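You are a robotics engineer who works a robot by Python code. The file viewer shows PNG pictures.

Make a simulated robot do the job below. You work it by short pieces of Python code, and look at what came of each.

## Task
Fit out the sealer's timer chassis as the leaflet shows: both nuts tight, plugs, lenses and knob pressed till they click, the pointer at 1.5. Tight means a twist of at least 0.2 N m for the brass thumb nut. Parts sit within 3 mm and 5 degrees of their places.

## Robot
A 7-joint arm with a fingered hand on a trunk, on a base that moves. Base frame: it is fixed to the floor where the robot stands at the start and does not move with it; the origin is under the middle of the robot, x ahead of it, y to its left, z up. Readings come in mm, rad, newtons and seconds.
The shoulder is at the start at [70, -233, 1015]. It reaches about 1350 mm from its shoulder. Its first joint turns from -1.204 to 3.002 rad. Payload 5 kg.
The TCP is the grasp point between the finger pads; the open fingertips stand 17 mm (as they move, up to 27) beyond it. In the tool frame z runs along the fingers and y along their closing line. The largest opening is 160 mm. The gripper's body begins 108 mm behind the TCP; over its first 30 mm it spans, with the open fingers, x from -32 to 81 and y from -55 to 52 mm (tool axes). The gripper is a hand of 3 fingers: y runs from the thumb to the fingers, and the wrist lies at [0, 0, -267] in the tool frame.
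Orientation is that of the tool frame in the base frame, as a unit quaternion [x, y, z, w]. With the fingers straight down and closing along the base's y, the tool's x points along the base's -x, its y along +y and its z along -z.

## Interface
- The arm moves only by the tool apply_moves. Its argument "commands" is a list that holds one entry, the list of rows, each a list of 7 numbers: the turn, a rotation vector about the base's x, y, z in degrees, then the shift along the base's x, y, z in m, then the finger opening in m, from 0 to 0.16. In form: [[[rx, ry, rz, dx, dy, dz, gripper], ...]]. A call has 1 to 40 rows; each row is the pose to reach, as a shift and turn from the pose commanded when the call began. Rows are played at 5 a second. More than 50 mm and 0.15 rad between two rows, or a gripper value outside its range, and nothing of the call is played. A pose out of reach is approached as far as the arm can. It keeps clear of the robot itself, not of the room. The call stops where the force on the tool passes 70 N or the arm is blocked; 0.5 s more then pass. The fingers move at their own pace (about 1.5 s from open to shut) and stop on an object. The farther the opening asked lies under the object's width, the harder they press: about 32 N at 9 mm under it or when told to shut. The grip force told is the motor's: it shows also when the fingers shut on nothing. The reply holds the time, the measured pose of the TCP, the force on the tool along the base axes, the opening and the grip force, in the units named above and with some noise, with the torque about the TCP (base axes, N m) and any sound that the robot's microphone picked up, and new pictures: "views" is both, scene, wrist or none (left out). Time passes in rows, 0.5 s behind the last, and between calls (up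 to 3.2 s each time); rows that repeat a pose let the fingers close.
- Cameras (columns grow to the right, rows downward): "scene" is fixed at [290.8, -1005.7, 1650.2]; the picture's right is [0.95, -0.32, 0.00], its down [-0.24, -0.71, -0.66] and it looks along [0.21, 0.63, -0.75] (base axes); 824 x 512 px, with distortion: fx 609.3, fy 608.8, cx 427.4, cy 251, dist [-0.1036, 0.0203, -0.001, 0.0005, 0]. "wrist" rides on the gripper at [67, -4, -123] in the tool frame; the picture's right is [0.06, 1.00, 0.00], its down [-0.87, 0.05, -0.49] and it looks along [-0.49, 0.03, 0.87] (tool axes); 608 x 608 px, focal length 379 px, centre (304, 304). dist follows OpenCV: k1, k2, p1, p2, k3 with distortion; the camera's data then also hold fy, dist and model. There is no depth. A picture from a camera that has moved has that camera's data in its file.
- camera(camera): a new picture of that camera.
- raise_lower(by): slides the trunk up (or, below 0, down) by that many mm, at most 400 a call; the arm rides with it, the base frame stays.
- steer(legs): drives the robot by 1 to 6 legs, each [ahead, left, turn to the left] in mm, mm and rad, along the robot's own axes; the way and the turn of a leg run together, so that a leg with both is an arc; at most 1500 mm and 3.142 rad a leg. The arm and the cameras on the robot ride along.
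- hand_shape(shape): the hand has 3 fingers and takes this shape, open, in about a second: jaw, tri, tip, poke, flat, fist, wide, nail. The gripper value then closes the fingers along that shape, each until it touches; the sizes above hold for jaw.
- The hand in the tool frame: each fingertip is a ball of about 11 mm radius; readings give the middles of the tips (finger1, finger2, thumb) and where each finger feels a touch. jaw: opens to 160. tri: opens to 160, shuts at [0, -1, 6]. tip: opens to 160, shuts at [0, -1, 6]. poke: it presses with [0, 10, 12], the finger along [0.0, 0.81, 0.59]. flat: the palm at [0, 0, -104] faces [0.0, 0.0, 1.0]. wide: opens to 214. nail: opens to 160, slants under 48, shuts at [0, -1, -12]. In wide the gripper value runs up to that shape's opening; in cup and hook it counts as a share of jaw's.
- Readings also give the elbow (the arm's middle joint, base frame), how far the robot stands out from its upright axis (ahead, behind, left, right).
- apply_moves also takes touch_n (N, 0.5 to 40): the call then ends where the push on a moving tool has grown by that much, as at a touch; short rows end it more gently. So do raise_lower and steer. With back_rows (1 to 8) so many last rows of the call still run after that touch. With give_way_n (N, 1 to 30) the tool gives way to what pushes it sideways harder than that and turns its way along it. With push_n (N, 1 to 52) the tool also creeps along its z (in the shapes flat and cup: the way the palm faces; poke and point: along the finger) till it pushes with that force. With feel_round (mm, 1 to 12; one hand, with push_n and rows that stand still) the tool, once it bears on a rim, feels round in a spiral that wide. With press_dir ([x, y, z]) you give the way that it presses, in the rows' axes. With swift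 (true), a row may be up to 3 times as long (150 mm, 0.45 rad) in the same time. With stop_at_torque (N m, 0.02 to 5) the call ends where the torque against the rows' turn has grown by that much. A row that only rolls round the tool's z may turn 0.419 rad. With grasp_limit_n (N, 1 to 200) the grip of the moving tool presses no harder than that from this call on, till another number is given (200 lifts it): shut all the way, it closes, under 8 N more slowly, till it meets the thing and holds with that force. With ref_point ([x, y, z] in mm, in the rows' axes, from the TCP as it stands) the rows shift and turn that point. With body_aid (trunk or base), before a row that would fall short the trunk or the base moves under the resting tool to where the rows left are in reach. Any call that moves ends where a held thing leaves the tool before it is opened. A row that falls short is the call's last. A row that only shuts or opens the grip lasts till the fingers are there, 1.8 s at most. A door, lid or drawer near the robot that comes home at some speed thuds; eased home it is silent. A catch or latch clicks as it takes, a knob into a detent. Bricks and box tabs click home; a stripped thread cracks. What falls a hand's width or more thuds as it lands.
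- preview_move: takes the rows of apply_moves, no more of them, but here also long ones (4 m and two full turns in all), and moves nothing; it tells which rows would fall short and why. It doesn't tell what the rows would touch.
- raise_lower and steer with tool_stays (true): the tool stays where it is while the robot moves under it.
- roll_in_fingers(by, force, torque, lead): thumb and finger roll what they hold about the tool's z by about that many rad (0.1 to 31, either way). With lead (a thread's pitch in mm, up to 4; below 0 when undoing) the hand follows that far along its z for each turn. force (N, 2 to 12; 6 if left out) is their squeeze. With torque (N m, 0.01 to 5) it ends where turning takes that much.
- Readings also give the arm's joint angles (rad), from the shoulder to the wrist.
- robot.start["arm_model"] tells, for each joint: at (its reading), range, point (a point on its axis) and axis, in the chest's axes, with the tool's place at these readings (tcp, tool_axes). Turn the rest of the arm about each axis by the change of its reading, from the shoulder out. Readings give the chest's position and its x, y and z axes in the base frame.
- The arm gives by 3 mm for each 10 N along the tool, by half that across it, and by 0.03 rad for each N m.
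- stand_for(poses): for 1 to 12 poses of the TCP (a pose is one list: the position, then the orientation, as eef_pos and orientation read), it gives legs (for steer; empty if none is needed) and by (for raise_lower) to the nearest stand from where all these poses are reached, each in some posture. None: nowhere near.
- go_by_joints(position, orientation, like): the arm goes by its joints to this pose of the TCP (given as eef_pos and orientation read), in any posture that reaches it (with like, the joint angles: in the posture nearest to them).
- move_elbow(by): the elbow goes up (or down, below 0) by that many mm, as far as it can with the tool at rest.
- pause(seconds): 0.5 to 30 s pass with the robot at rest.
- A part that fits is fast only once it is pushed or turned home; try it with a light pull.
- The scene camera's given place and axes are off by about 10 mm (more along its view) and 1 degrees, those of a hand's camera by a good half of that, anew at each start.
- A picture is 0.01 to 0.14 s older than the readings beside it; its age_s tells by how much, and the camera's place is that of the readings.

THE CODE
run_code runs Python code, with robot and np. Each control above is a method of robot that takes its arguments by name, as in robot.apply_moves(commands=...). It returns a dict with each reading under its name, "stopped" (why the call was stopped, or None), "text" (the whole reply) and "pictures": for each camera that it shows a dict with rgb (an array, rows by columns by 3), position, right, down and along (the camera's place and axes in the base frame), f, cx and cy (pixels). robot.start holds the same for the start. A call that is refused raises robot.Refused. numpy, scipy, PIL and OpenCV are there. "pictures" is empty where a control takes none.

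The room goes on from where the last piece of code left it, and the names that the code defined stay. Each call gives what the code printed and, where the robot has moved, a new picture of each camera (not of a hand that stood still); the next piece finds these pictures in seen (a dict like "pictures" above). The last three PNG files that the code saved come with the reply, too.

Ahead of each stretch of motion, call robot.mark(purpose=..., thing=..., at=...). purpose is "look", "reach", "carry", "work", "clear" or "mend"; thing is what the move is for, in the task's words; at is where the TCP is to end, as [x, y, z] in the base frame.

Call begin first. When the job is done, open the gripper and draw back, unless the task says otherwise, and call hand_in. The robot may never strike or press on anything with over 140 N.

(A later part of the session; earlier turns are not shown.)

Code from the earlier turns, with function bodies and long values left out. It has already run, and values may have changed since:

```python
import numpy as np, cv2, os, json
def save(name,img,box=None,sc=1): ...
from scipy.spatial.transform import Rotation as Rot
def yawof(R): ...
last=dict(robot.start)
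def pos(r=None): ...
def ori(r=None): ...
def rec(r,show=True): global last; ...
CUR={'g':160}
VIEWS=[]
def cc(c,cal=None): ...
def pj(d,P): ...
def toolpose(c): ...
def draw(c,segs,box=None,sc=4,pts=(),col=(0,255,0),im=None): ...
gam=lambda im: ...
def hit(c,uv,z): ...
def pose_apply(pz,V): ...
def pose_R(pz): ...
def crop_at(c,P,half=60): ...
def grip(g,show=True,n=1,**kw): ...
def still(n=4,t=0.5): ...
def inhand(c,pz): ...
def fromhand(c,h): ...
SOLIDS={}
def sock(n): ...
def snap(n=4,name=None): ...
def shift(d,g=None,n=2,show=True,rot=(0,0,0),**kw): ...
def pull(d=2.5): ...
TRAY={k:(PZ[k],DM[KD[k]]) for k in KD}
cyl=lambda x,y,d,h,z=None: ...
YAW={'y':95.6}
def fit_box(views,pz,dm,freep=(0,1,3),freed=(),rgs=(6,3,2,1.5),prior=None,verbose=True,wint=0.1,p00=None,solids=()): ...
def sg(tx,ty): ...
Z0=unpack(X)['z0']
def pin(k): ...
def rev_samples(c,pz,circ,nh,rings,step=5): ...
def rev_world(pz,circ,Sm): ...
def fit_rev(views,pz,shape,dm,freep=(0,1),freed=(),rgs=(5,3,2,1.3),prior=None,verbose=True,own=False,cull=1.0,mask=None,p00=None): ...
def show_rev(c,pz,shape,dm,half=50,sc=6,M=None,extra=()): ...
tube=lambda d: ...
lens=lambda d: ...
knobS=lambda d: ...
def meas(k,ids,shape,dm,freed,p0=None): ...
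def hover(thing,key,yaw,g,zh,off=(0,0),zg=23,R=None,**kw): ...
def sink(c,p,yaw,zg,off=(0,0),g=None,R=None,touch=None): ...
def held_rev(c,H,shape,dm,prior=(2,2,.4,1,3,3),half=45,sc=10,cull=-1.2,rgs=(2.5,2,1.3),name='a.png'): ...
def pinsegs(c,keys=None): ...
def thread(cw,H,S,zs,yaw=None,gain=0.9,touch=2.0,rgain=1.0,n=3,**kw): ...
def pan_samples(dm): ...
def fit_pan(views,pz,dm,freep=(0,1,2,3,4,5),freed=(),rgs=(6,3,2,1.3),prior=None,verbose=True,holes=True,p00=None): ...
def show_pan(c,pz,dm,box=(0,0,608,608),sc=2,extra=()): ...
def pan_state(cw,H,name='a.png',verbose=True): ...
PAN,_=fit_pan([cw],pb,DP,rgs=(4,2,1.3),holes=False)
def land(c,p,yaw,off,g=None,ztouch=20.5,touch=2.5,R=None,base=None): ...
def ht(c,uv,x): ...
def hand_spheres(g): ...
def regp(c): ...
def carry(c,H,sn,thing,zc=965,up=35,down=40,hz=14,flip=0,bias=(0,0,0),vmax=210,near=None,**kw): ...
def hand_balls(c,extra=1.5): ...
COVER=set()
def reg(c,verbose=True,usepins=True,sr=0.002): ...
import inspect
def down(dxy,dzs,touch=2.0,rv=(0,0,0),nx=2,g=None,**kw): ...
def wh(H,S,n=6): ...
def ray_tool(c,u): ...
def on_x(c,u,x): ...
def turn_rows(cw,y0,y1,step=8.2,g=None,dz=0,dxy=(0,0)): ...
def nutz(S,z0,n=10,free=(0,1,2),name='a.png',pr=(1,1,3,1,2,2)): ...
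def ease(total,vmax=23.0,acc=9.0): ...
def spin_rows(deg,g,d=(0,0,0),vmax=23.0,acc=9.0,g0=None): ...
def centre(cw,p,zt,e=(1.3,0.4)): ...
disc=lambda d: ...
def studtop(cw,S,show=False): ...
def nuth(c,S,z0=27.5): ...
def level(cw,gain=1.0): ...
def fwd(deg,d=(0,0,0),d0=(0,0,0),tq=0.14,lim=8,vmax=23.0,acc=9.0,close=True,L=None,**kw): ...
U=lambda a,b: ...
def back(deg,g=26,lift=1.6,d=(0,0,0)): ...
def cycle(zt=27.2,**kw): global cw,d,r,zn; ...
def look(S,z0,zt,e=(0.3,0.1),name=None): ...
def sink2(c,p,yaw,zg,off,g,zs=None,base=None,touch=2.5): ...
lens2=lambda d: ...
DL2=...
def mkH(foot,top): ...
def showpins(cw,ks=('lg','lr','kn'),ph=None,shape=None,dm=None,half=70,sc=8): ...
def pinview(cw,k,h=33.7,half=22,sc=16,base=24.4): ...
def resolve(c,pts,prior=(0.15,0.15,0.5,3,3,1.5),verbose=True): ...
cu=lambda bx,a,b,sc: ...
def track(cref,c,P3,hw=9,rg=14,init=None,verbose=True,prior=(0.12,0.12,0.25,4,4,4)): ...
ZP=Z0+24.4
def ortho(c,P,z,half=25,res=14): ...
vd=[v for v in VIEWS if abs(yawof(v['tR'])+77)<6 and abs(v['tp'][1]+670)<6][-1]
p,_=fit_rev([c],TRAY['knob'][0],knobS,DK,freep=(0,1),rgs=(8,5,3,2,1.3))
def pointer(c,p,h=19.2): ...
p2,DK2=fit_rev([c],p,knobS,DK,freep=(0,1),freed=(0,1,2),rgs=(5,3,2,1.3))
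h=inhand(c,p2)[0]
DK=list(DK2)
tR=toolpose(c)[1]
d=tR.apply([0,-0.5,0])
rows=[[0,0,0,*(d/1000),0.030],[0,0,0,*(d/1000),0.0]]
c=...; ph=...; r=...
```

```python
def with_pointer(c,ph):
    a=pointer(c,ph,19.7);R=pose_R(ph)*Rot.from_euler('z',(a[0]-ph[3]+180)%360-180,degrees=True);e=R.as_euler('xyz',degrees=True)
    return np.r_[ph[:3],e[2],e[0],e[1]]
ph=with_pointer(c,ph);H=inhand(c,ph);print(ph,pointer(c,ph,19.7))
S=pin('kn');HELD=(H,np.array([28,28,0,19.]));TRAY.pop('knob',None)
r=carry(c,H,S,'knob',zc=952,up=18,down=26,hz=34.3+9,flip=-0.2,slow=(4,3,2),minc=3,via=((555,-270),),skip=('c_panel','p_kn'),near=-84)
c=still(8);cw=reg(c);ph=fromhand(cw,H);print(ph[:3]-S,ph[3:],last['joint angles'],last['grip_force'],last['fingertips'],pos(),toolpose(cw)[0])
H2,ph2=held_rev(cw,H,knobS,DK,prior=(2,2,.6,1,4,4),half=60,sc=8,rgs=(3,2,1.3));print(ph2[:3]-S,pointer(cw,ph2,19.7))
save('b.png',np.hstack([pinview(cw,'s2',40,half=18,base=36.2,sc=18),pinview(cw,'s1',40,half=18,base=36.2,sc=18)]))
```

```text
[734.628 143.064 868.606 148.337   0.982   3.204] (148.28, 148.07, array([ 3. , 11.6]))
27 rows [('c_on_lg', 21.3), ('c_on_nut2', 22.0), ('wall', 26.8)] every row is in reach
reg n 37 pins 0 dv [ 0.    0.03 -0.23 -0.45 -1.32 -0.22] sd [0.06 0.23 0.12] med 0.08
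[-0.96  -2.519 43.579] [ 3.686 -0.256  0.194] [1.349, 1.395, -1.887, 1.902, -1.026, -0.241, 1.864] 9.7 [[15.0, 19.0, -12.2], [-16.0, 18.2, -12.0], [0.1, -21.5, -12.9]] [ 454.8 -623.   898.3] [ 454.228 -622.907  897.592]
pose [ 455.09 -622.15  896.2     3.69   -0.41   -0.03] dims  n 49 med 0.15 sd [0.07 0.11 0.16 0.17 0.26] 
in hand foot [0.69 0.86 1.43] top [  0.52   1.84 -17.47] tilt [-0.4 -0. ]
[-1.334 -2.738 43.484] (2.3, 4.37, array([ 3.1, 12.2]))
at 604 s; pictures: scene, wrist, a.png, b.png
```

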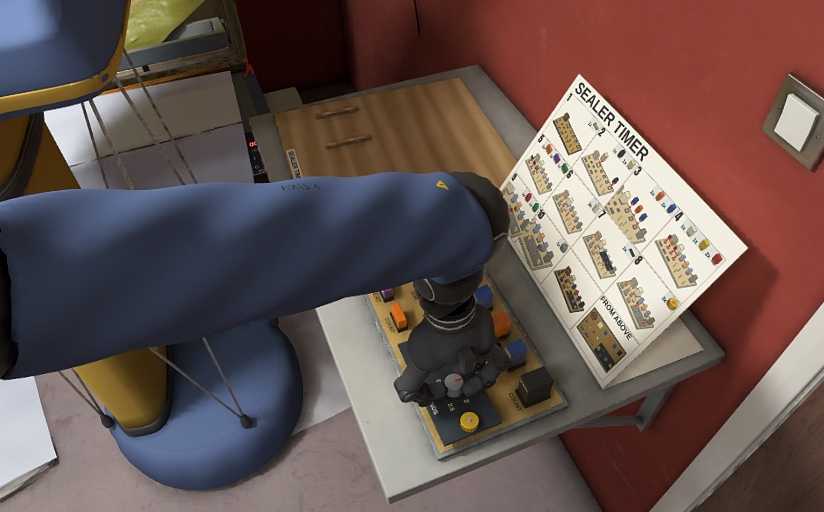

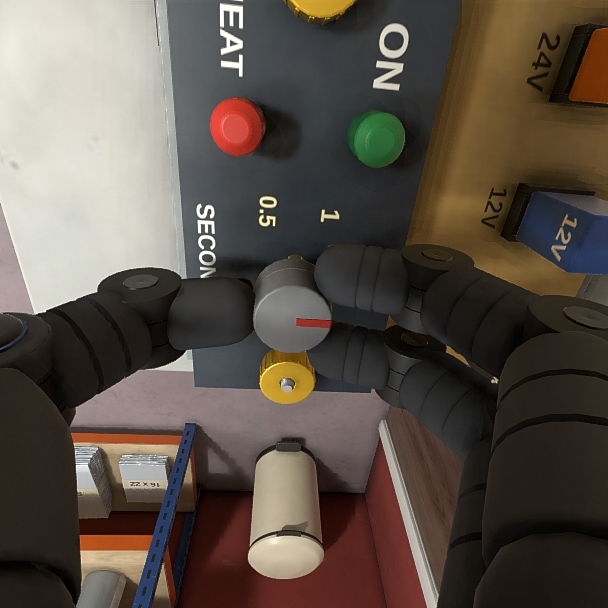

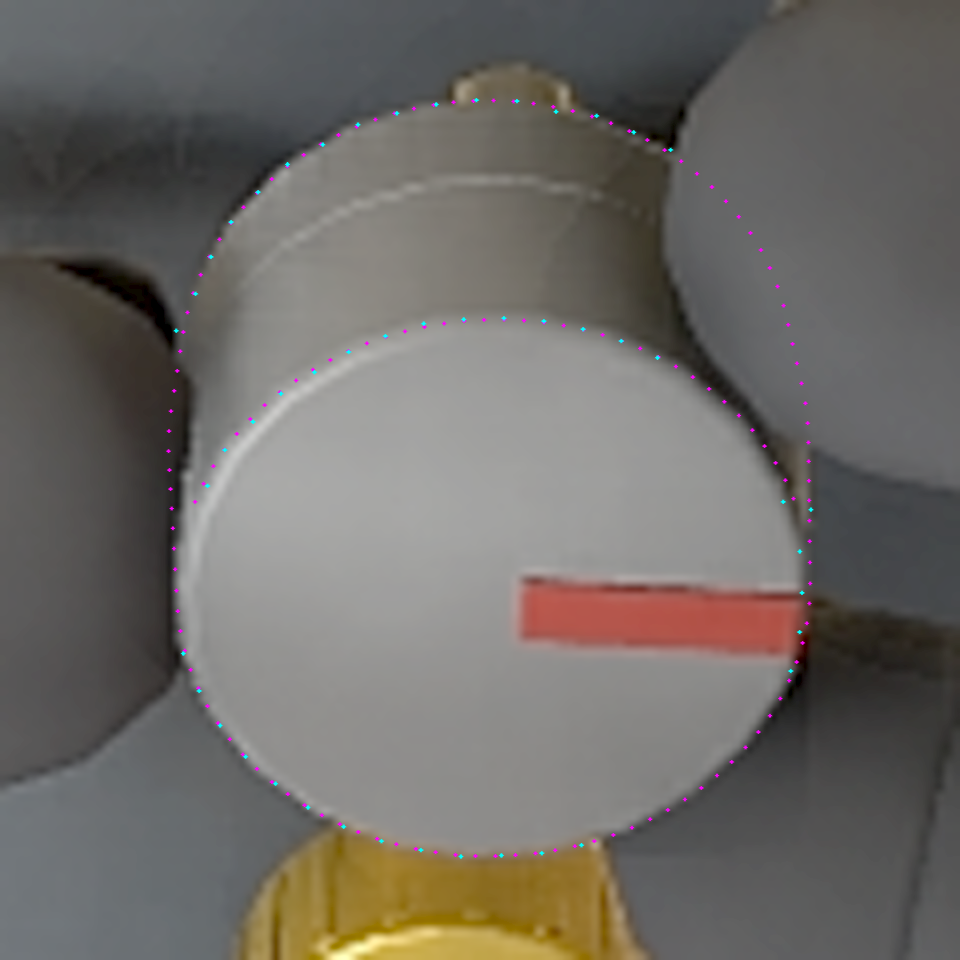

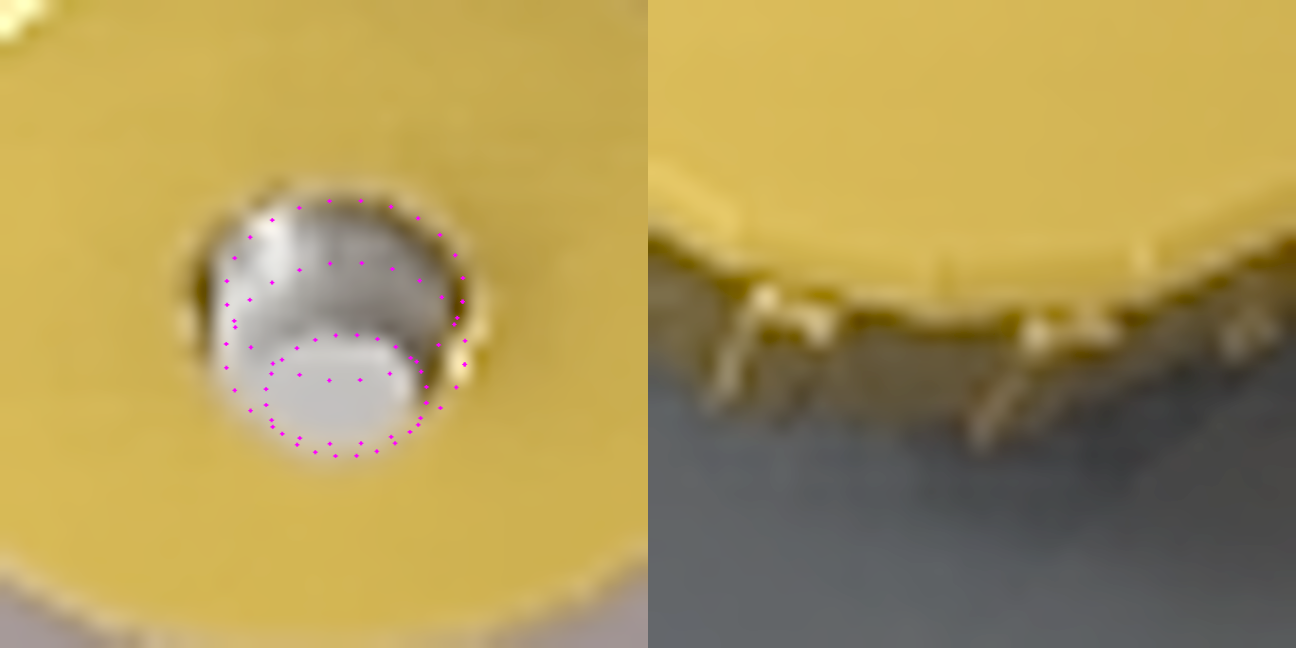

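```python
ims=[];pts=[]
for k in ('lg','lr'):
    p,_=fit_rev([cw],np.r_[pin(k)+[0,0,25.3],0,0,0],lens2,DL2,freep=(0,1),rgs=(4,3,2,1.3),cull=-1);print(k,p[:3]-pin(k));ims.append(show_rev(cw,p,lens2,DL2,40,8,fit_rev.MS[0]))
    pts.append((pin(k)+[0,0,25.3+15],pj(cc(cw),p[:3]+[0,0,15])[0],0.8))
pts.append((pin('s2')+[0,0,40],cu(crop_at(cw,pin('s2')+[0,0,38],18),335,395,18),0.5))
im=ortho(cw,S,ZP,14,22);n=im.shape[0];hc=pose_apply(PAN,np.array([pose_R(PAN).inv().apply(S+[-1.05,0,24.4]-PAN[:3])]))[0]
cv2.circle(im,(int(n/2-(hc[1]-S[1])*22),int(n/2-(hc[0]-S[0])*22)),int(4*22),(255,0,255),1,cv2.LINE_AA);cv2.circle(im,(n//2,n//2),66,(0,255,255),1,cv2.LINE_AA)
ims.append(cv2.resize(im,(640,640)));save('a.png',np.hstack(ims))
```

```text
pose [ 475.21 -566.36  878.02    0.      0.      0.  ] dims  n 62 med 0.2 sd [0.02 0.02] 
lg [ 0.524  0.208 25.3  ]
pose [ 431.01 -569.37  878.02    0.      0.      0.  ] dims  n 61 med 0.36 sd [0.02 0.02] 
lr [ 0.168  0.357 25.3  ]
at 604 s; pictures: a.png
```

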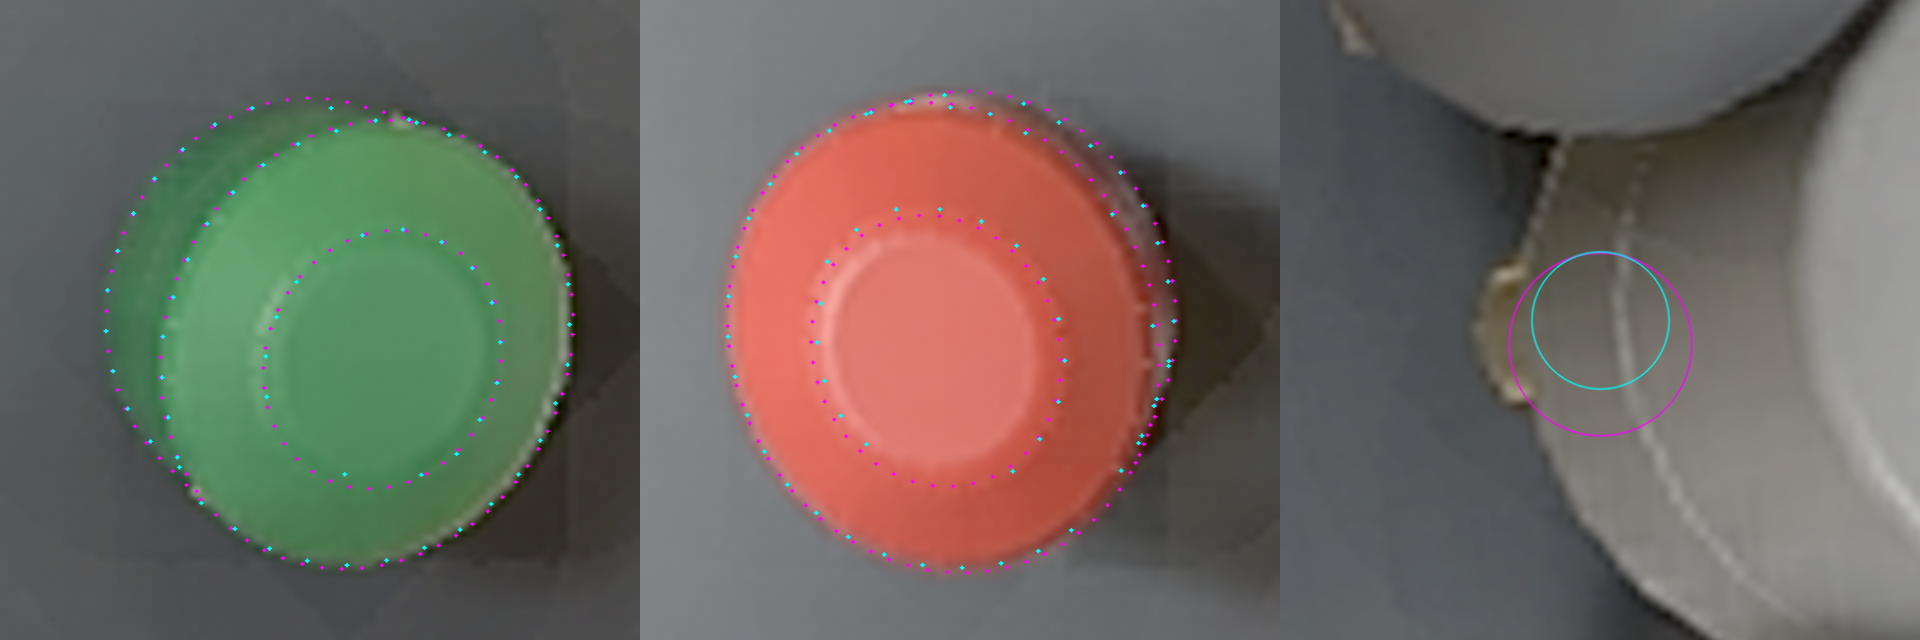

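```python
cwk=cw
featk=[hit(cwk,u,ZP) for u in ((267,203),(267,220),(330,216),(205,213),(206,240),(207,262),(230,35),(230,65),(394,40),(390,75))]+[pin('s2')+[0,0,40]]
ims=[];out=[]
for v in [vd]+[v for v in VIEWS if abs(yawof(v['tR'])+122)<3 and abs(v['tp'][1]+671)<6][-1:]+[v for v in VIEWS if abs(yawof(v['tR'])+53.5)<2 and abs(v['tp'][1]+671)<6][-1:]:
    w=track(cwk,v,featk,rg=10);im=ortho(w,S,Z0+34.3,8,36);n=im.shape[0];cv2.circle(im,(n//2,n//2),int(1.35*36),(255,0,255),1,cv2.LINE_AA);cv2.circle(im,(n//2,n//2),int(3*36),(255,0,255),1,cv2.LINE_AA);ims.append(im);print(cc(w)['position']-S)
save('a.png',np.hstack(ims))
```

```text
resolve [-0.    0.01  0.03 -0.61 -1.18 -0.6 ] [ 0.1 -0.1  0.1 -0.1 -0.3  0.1  0.   0.  -0.  -0.  -0.1  0.3]
[ -8.854  12.542 149.564]
resolve [ 0.01 -0.02  0.23  0.56  0.39 -0.72] [-0.2  0.  -0.2  0.2 -0.1 -0.  -0.1 -0.3  0.3 -0.1  0.5  0.3]
[ 41.572   0.53  150.724]
resolve [-0.    0.   -0.26 -1.99 -1.75 -0.99] [ 0.1  0.2 -0.   0.1 -0.  -0.1  0.4  0.1 -0.2  0.1 -0.3 -0.4]
[-31.664   0.311 149.587]
at 604 s; pictures: a.png
```

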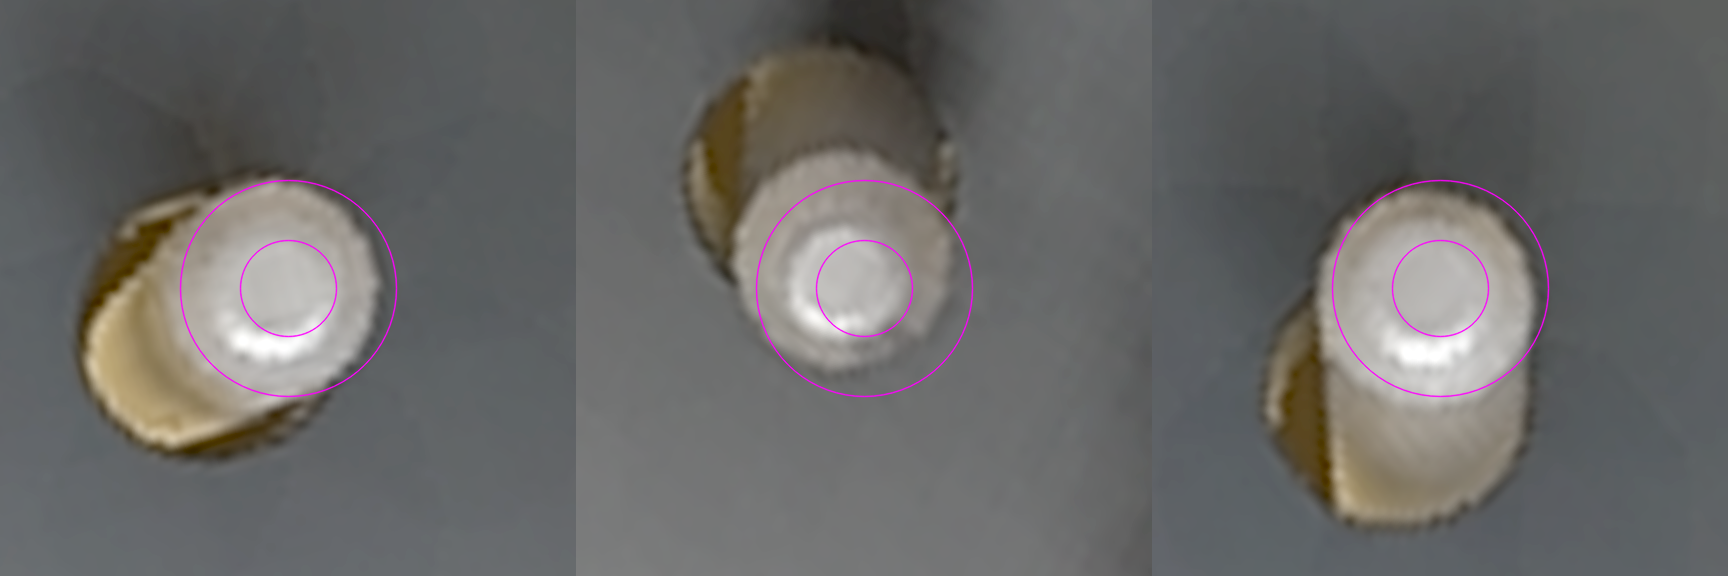

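```python
S=pin('kn')+[0.1,0.4,0];ph2[3]=3.0;H=inhand(cwk,ph2);e=S-ph2[:3];print(e)
r=down(e[:2]*0.72,[1,2.8,4.6,6,6.6],touch=2.0,nx=3,rv=(0,0,0.9))
c=snap(8);cw=track(cwk,c,featk);H2,ph2=held_rev(cw,H,knobS,DK,prior=(1,1,.3,1,2,2),half=60,sc=8,rgs=(2,1.3));print(ph2[:3]-S,pointer(cw,ph2,19.7),fromhand(cw,H)[:3]-S)
```

```text
[  1.434   3.138 -43.484]
down: [0.2, 0.3, -0.4] [0.0, 0.04, 0.01] None None 17.2 9.3 [456.5, -619.8, 891.6]
resolve [-0.03 -0.   -0.21 -1.29 -0.85 -0.17] [ 0.2 -0.1 -0.1 -0.2 -0.3 -0.3 -0.1 -0.1  0.2  0.  -0.1 -0.1 -0.  -0.  -0.3  0.3  0.6  0.2  0.   0.4]
pose [ 456.57 -620.15  889.72    4.01   -0.31    0.19] dims  n 48 med 0.15 sd [0.06 0.1  0.14 0.16 0.24] 
in hand foot [0.64 0.82 1.53] top [  0.49   1.85 -17.36] tilt [-0.3  0.2]
[ 0.043 -1.132 37.002] (3.36, 5.13, array([ 3.1, 12.2])) [ 0.074 -1.076 37.106]
at 605 s; pictures: scene, wrist, a.png
```

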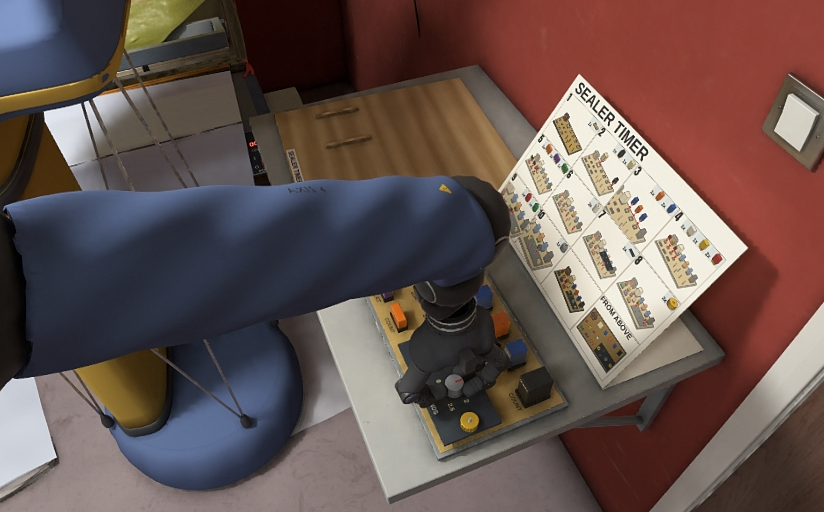

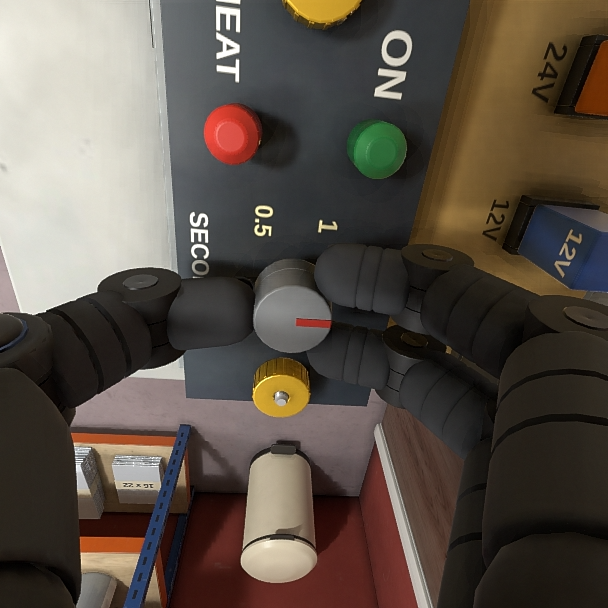

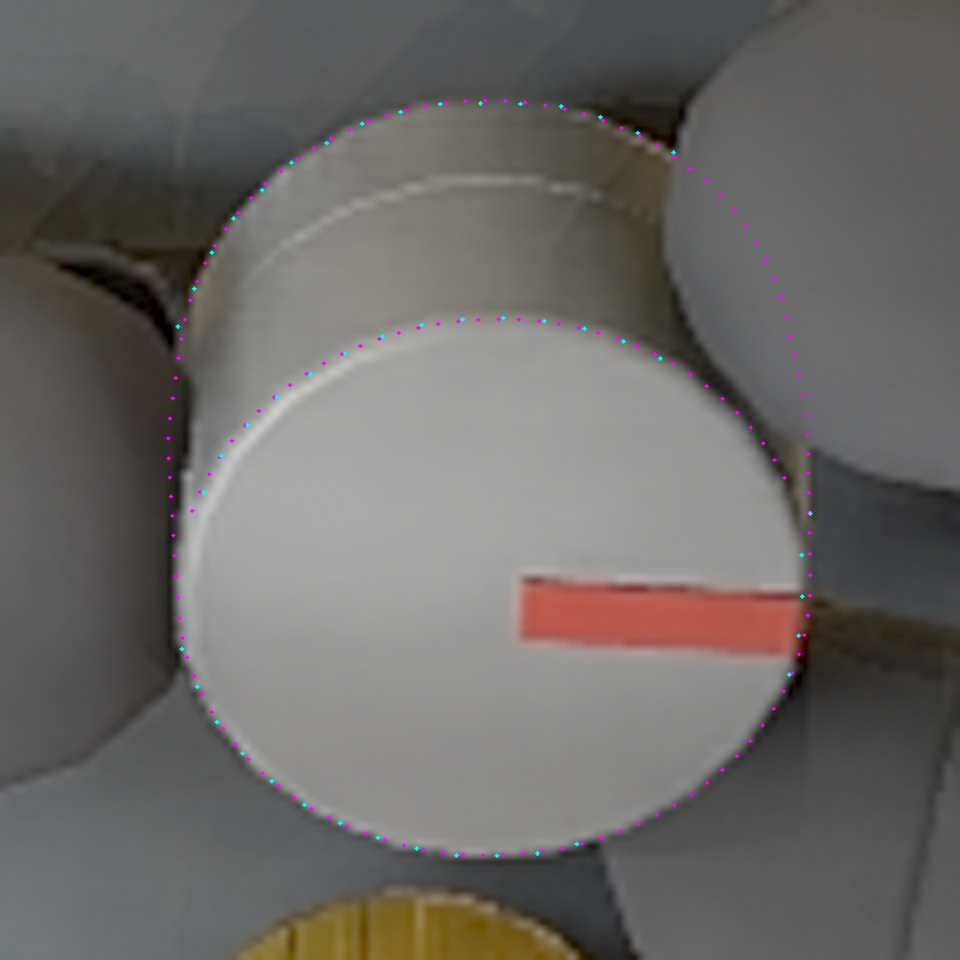

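```python
robot.mark(purpose='work',thing='press the knob till it clicks, the pointer at 1.5',at=[float(v) for v in pos()-[0,0,12]])
r=down((-0.2,0.7),[0.6,1.6,2.9,4.3,5.8,7.4,9,10.5,11.9,13.1,14.2],touch=4.0,nx=2,rv=(0,0,0.3))
c=snap(8);cw=track(cwk,c,featk);H2,ph2=held_rev(cw,H,knobS,DK,prior=(1,1,.6,1,2,2),half=60,sc=8,rgs=(2,1.3));print(ph2[:3]-S,pointer(cw,ph2,19.7),fromhand(cw,H)[:3]-S)
```

```text
down: [2.7, -1.2, -0.9] [0.02, 0.02, -0.01] snap stopped in row 10: the force on the tool changed by as much as was asked; the commanded pose now lies on the row's line, as far along as the tool got 17.1 10.1 [456.6, -618.3, 879.6]
resolve [-0.08  0.   -0.18 -0.83 -0.38 -0.68] [-0.3  0.1 -0.3  0.1 -0.1  0.2 -0.4  0.  -0.4 -0.   1.9 -0.  -0.2 -0.5 -0.4 -0.1  0.2  0.2]
pose [ 456.61 -619.26  878.28    3.97   -0.15   -0.13] dims  n 50 med 0.17 sd [0.06 0.12 0.17 0.18 0.24] 
in hand foot [0.25 0.95 2.08] top [  0.04   1.89 -16.81] tilt [-0.2 -0.1]
[ 0.08  -0.249 25.558] (4.42, 5.23, array([ 3.2, 12.2])) [-0.096  0.179 26.206]
at 608 s; pictures: scene, wrist, a.png
```

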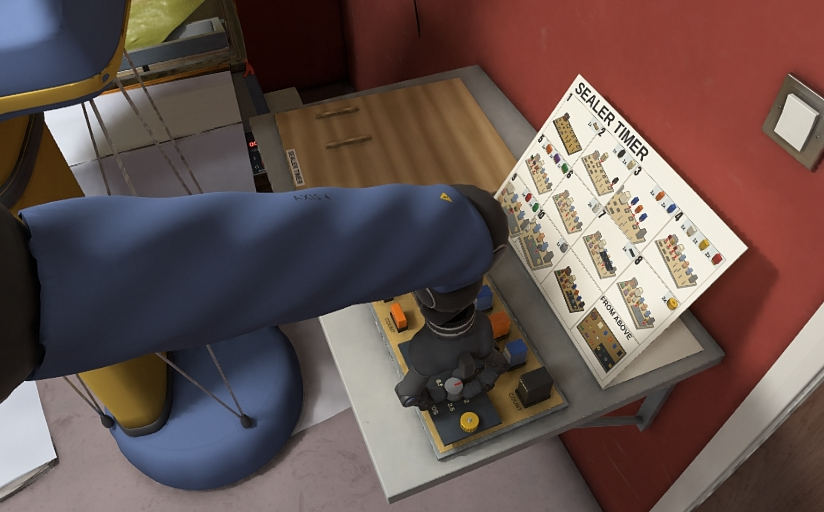

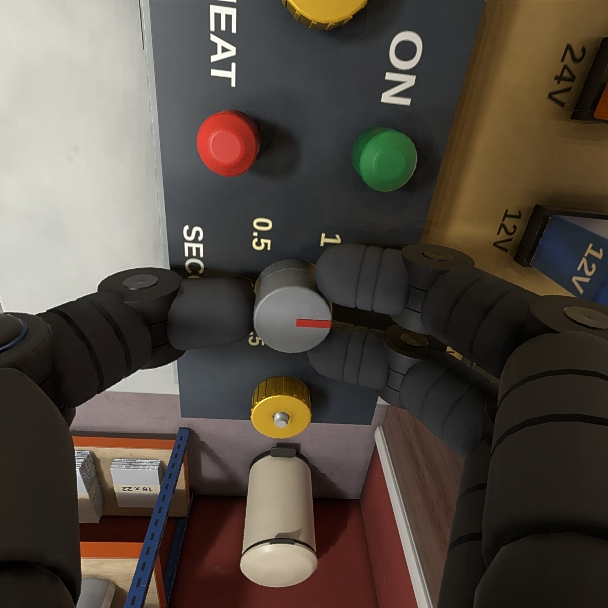

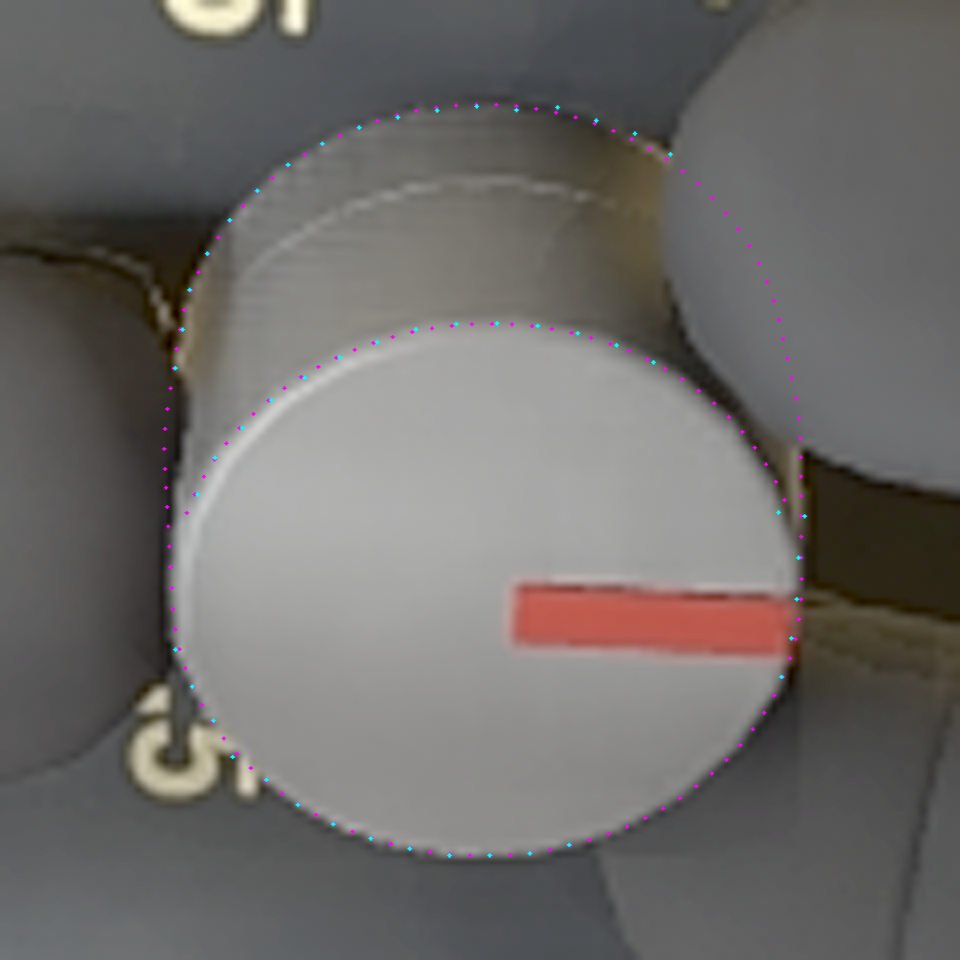

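```python
robot.mark(purpose='work',thing='try the knob with a light pull',at=[float(v) for v in pos()+[0,0,1.5]])
r=pull(1.6)
if r['mean force'][2]<-1.5:
    HELD=None;COVER.add('kn');SOLIDS['on_kn']=cyl(S[0],S[1],28.6,20.5,Z0+24.4)
    robot.mark(purpose='clear',thing='knob',at=[float(v) for v in pos()+[0,0,40]])
    r=grip(38,show=False);print(r['contact_force'],r['torque'],r.get('touch'),r.get('heard'))
    c=snap(8);cw=track(cwk,c,featk);p,_=fit_rev([cw],np.r_[S+[0,0,25.7],0,0,0],knobS,DK,freep=(0,1,2,4,5),rgs=(3,2,1.3),prior=[.25,.25,2,1,3,3],cull=-1);print(p[:3]-S,pointer(cw,p,19.7))
    save('b.png',show_rev(cw,p,knobS,DK,60,8,fit_rev.MS[0]))
```

```text
pull: force [1.96, 1.48, -3.24] [1.4, 2.7, -3.4] dz 0.4 None None
[-0.1, -0.3, 1.0] [-0.01, 0.01, 0.02] None None
resolve [-0.03 -0.02 -0.28 -0.83  0.23 -0.55] [-0.1 -0.1 -0.2 -0.1 -0.3 -0.1 -0.1 -0.2  0.   0.  -0.7 -0.   1.1  0.2 -0.2 -0.1  0.4  0.1  0.   0.3]
pose [ 456.63 -619.25  878.26    0.      0.06   -0.32] dims  n 74 med 0.18 sd [0.04 0.07 0.12 0.15 0.16] 
[ 0.099 -0.23  25.545] (4.32, 5.82, array([ 3. , 11.8]))
at 610 s; pictures: scene, wrist, b.png
```

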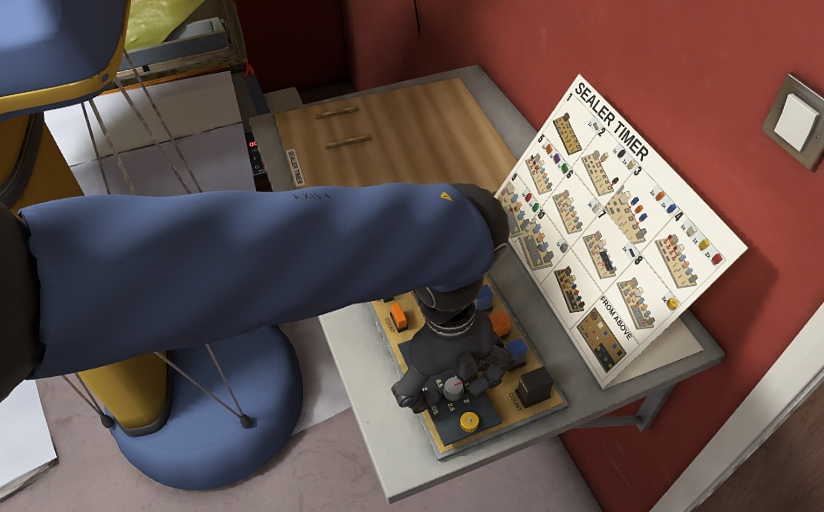

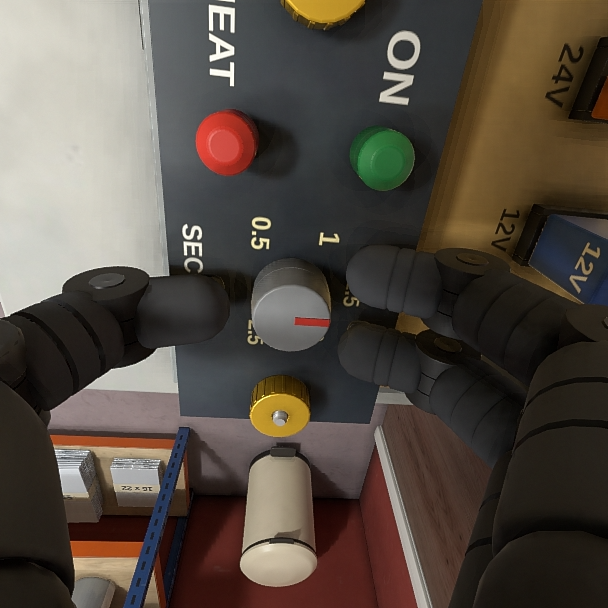

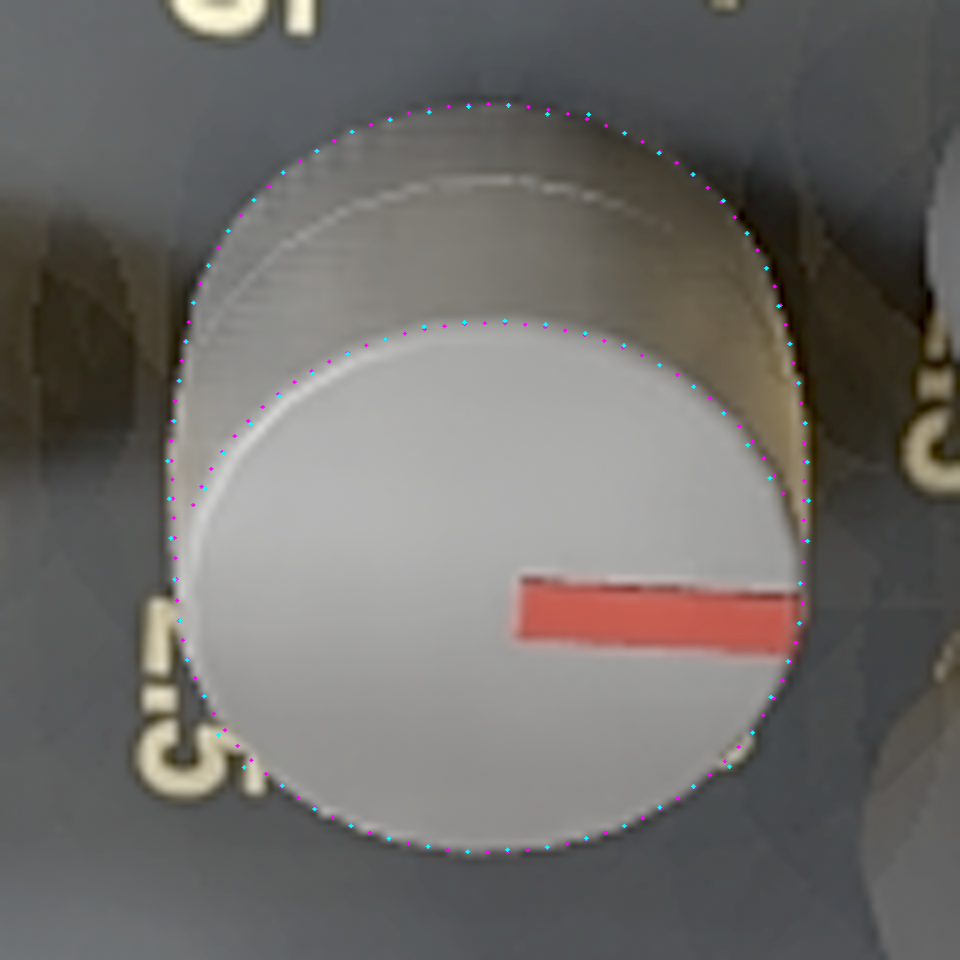

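```python
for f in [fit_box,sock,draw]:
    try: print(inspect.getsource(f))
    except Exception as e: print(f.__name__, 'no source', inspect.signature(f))
for k,(pz,dm) in SOLIDS.items(): print(k,np.round(pz,1),np.round(dm,1))
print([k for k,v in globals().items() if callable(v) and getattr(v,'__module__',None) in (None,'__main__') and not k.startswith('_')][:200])
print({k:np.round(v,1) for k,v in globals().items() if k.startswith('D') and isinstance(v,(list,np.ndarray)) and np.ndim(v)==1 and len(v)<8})
```

```text
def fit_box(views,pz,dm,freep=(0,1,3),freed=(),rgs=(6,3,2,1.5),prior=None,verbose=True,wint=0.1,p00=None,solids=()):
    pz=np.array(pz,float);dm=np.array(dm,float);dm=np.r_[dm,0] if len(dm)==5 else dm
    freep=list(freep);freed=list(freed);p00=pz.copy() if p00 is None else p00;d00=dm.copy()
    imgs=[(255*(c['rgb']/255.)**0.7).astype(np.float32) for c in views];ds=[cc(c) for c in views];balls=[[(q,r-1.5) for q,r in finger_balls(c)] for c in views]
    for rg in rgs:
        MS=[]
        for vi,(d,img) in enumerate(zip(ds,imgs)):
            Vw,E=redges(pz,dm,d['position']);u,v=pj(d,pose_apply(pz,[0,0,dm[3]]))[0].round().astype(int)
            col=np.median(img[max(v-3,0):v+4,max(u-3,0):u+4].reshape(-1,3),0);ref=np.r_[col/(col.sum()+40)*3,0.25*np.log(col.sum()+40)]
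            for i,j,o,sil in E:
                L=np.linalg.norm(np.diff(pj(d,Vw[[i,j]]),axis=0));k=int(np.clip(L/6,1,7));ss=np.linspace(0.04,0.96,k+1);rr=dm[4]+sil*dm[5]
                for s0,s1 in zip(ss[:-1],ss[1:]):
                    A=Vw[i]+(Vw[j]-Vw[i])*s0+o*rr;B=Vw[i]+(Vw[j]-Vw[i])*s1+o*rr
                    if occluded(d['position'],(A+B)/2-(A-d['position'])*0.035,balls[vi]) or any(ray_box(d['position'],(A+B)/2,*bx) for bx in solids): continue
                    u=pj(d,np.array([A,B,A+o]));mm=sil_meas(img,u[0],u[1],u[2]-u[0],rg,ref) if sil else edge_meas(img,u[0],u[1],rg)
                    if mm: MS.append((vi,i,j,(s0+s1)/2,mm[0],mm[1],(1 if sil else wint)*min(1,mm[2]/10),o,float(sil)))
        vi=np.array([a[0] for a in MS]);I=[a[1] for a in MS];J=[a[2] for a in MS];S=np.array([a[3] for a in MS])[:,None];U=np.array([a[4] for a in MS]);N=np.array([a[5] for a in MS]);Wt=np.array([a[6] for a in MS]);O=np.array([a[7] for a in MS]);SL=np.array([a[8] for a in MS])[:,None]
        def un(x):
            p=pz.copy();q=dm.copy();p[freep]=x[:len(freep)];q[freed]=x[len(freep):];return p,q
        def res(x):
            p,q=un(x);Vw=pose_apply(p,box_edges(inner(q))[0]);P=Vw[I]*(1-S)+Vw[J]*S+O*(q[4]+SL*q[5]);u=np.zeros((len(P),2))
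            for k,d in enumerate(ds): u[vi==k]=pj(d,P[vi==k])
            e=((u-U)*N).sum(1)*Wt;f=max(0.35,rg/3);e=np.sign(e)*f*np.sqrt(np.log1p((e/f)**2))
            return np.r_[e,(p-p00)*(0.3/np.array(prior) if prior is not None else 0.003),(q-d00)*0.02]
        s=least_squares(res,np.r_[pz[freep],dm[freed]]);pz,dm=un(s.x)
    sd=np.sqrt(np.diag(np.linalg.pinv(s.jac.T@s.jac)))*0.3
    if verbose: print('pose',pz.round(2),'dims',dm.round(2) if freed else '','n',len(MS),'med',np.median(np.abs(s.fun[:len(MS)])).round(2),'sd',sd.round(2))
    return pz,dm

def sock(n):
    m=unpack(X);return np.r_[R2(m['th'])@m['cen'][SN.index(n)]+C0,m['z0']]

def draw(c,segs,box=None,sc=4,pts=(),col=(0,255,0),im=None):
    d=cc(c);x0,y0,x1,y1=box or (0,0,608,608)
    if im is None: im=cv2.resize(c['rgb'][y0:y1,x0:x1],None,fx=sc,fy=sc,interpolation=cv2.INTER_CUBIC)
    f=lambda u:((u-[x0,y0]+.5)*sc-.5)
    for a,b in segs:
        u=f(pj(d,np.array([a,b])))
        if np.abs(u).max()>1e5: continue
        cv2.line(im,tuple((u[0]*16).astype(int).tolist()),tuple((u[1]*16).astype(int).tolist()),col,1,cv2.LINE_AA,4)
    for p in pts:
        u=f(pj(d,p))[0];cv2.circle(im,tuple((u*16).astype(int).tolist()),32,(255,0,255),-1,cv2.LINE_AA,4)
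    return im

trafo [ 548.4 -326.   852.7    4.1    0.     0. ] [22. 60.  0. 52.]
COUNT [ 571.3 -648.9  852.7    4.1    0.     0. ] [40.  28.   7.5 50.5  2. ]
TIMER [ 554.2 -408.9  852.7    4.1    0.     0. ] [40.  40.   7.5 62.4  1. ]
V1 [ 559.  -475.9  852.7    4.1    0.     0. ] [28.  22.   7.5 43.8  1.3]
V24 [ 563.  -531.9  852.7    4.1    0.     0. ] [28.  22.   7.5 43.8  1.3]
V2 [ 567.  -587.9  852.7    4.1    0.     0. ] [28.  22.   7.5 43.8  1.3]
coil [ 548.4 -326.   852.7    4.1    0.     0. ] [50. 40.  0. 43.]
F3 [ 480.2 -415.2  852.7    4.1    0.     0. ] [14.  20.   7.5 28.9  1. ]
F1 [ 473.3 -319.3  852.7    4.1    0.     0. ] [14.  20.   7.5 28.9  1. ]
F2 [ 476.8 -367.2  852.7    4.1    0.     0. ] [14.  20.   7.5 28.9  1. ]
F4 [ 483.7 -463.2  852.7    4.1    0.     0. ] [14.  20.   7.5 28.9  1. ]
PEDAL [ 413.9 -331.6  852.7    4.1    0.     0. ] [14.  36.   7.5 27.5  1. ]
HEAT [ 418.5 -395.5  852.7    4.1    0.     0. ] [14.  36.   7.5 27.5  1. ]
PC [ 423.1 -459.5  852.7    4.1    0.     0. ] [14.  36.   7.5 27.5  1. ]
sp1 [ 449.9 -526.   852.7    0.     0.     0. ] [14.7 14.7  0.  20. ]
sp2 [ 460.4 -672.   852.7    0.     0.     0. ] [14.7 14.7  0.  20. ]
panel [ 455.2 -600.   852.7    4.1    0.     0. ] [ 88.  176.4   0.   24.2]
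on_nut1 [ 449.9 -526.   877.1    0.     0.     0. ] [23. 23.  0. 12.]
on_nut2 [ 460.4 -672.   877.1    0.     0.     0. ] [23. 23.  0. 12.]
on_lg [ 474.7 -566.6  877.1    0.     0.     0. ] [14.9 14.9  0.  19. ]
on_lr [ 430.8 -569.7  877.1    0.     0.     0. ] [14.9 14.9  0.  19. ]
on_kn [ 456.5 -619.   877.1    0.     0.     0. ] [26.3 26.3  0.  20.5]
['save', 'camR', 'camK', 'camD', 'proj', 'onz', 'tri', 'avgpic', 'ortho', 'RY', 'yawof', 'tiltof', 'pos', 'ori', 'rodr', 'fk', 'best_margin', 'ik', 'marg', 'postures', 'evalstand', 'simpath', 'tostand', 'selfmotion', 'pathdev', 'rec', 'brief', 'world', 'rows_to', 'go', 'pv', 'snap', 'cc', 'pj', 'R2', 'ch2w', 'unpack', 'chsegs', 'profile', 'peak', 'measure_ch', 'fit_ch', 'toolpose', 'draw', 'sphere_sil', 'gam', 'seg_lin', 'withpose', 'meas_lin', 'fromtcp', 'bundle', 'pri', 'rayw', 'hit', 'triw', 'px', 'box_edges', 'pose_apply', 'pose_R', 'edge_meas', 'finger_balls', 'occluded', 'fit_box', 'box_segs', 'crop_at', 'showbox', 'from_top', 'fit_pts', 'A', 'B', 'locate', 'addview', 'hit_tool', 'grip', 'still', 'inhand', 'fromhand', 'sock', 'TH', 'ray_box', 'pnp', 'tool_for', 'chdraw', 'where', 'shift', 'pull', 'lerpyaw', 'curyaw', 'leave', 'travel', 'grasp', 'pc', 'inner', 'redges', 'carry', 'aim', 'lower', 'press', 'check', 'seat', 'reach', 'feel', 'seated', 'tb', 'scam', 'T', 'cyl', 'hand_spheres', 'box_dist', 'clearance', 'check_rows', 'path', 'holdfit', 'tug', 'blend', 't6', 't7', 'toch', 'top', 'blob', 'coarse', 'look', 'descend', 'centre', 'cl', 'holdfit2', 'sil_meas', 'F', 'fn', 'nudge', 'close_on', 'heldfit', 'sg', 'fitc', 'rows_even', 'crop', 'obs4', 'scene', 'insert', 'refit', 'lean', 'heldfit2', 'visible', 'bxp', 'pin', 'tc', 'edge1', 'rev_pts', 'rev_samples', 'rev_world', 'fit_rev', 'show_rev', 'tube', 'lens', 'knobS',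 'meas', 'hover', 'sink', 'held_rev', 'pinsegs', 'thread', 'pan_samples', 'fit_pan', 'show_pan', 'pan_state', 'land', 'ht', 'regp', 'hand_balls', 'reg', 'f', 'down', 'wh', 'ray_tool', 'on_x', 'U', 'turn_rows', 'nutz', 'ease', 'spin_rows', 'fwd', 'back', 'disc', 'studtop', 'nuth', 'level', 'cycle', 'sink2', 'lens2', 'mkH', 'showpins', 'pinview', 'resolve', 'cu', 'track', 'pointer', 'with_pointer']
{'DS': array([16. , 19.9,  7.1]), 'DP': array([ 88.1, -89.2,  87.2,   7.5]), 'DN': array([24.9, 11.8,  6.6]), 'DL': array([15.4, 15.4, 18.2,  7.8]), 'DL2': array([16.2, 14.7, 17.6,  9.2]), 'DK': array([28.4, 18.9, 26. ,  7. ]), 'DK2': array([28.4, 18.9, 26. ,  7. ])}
at 610 s; pictures: none, as the robot has not moved
```

```python
COV=set(COVER);SOL=dict(SOLIDS);COVER.clear();COVER.update(['s1'])
for k in ('on_lg','on_lr','on_nut2','on_kn'): SOLIDS.pop(k)
RV={i:reg(VIEWS[i]) for i in (131,133,143,141,130)}
COVER.update(COV);SOLIDS.update(SOL)
def over(v,keys,bx,sc):
    segs=[]
    for k in keys:
        pz,dm=SOLIDS[k];w,l,h=dm[0]/2,dm[1]/2,dm[3];T=pose_apply(pz,np.array([[w,l,h],[-w,l,h],[-w,-l,h],[w,-l,h]]));segs+=[(T[i],T[(i+1)%4]) for i in range(4)]
    im=gam(cv2.resize(v['rgb'][bx[1]:bx[3],bx[0]:bx[2]],None,fx=sc,fy=sc,interpolation=cv2.INTER_CUBIC));im=np.ascontiguousarray(im)
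    return draw(v,segs,bx,sc,col=(0,255,255),im=im)
save('a.png',over(RV[131],['F1','F2','F3','F4','PEDAL','HEAT','PC'],(110,335,370,608),5))
```

```text
reg n 41 pins 21 dv [-0.   -0.01 -0.98 -1.51  0.27  0.03] sd [0.07 0.07 0.13] med 0.23
reg n 59 pins 31 dv [-0.01  0.28 -0.37  2.34 -0.19 -1.74] sd [0.04 0.04 0.13] med 0.15
reg n 90 pins 45 dv [ 0.39 -0.02 -0.    0.5  -0.58 -0.19] sd [0.04 0.07 0.13] med 0.15
reg n 49 pins 18 dv [-0.04 -0.12 -0.51 -0.31 -0.3  -1.73] sd [0.04 0.04 0.11] med 0.13
reg n 97 pins 36 dv [ 0.55  0.19 -0.44 -0.7  -2.34 -1.42] sd [0.06 0.07 0.12] med 0.21
at 610 s; pictures: a.png
```

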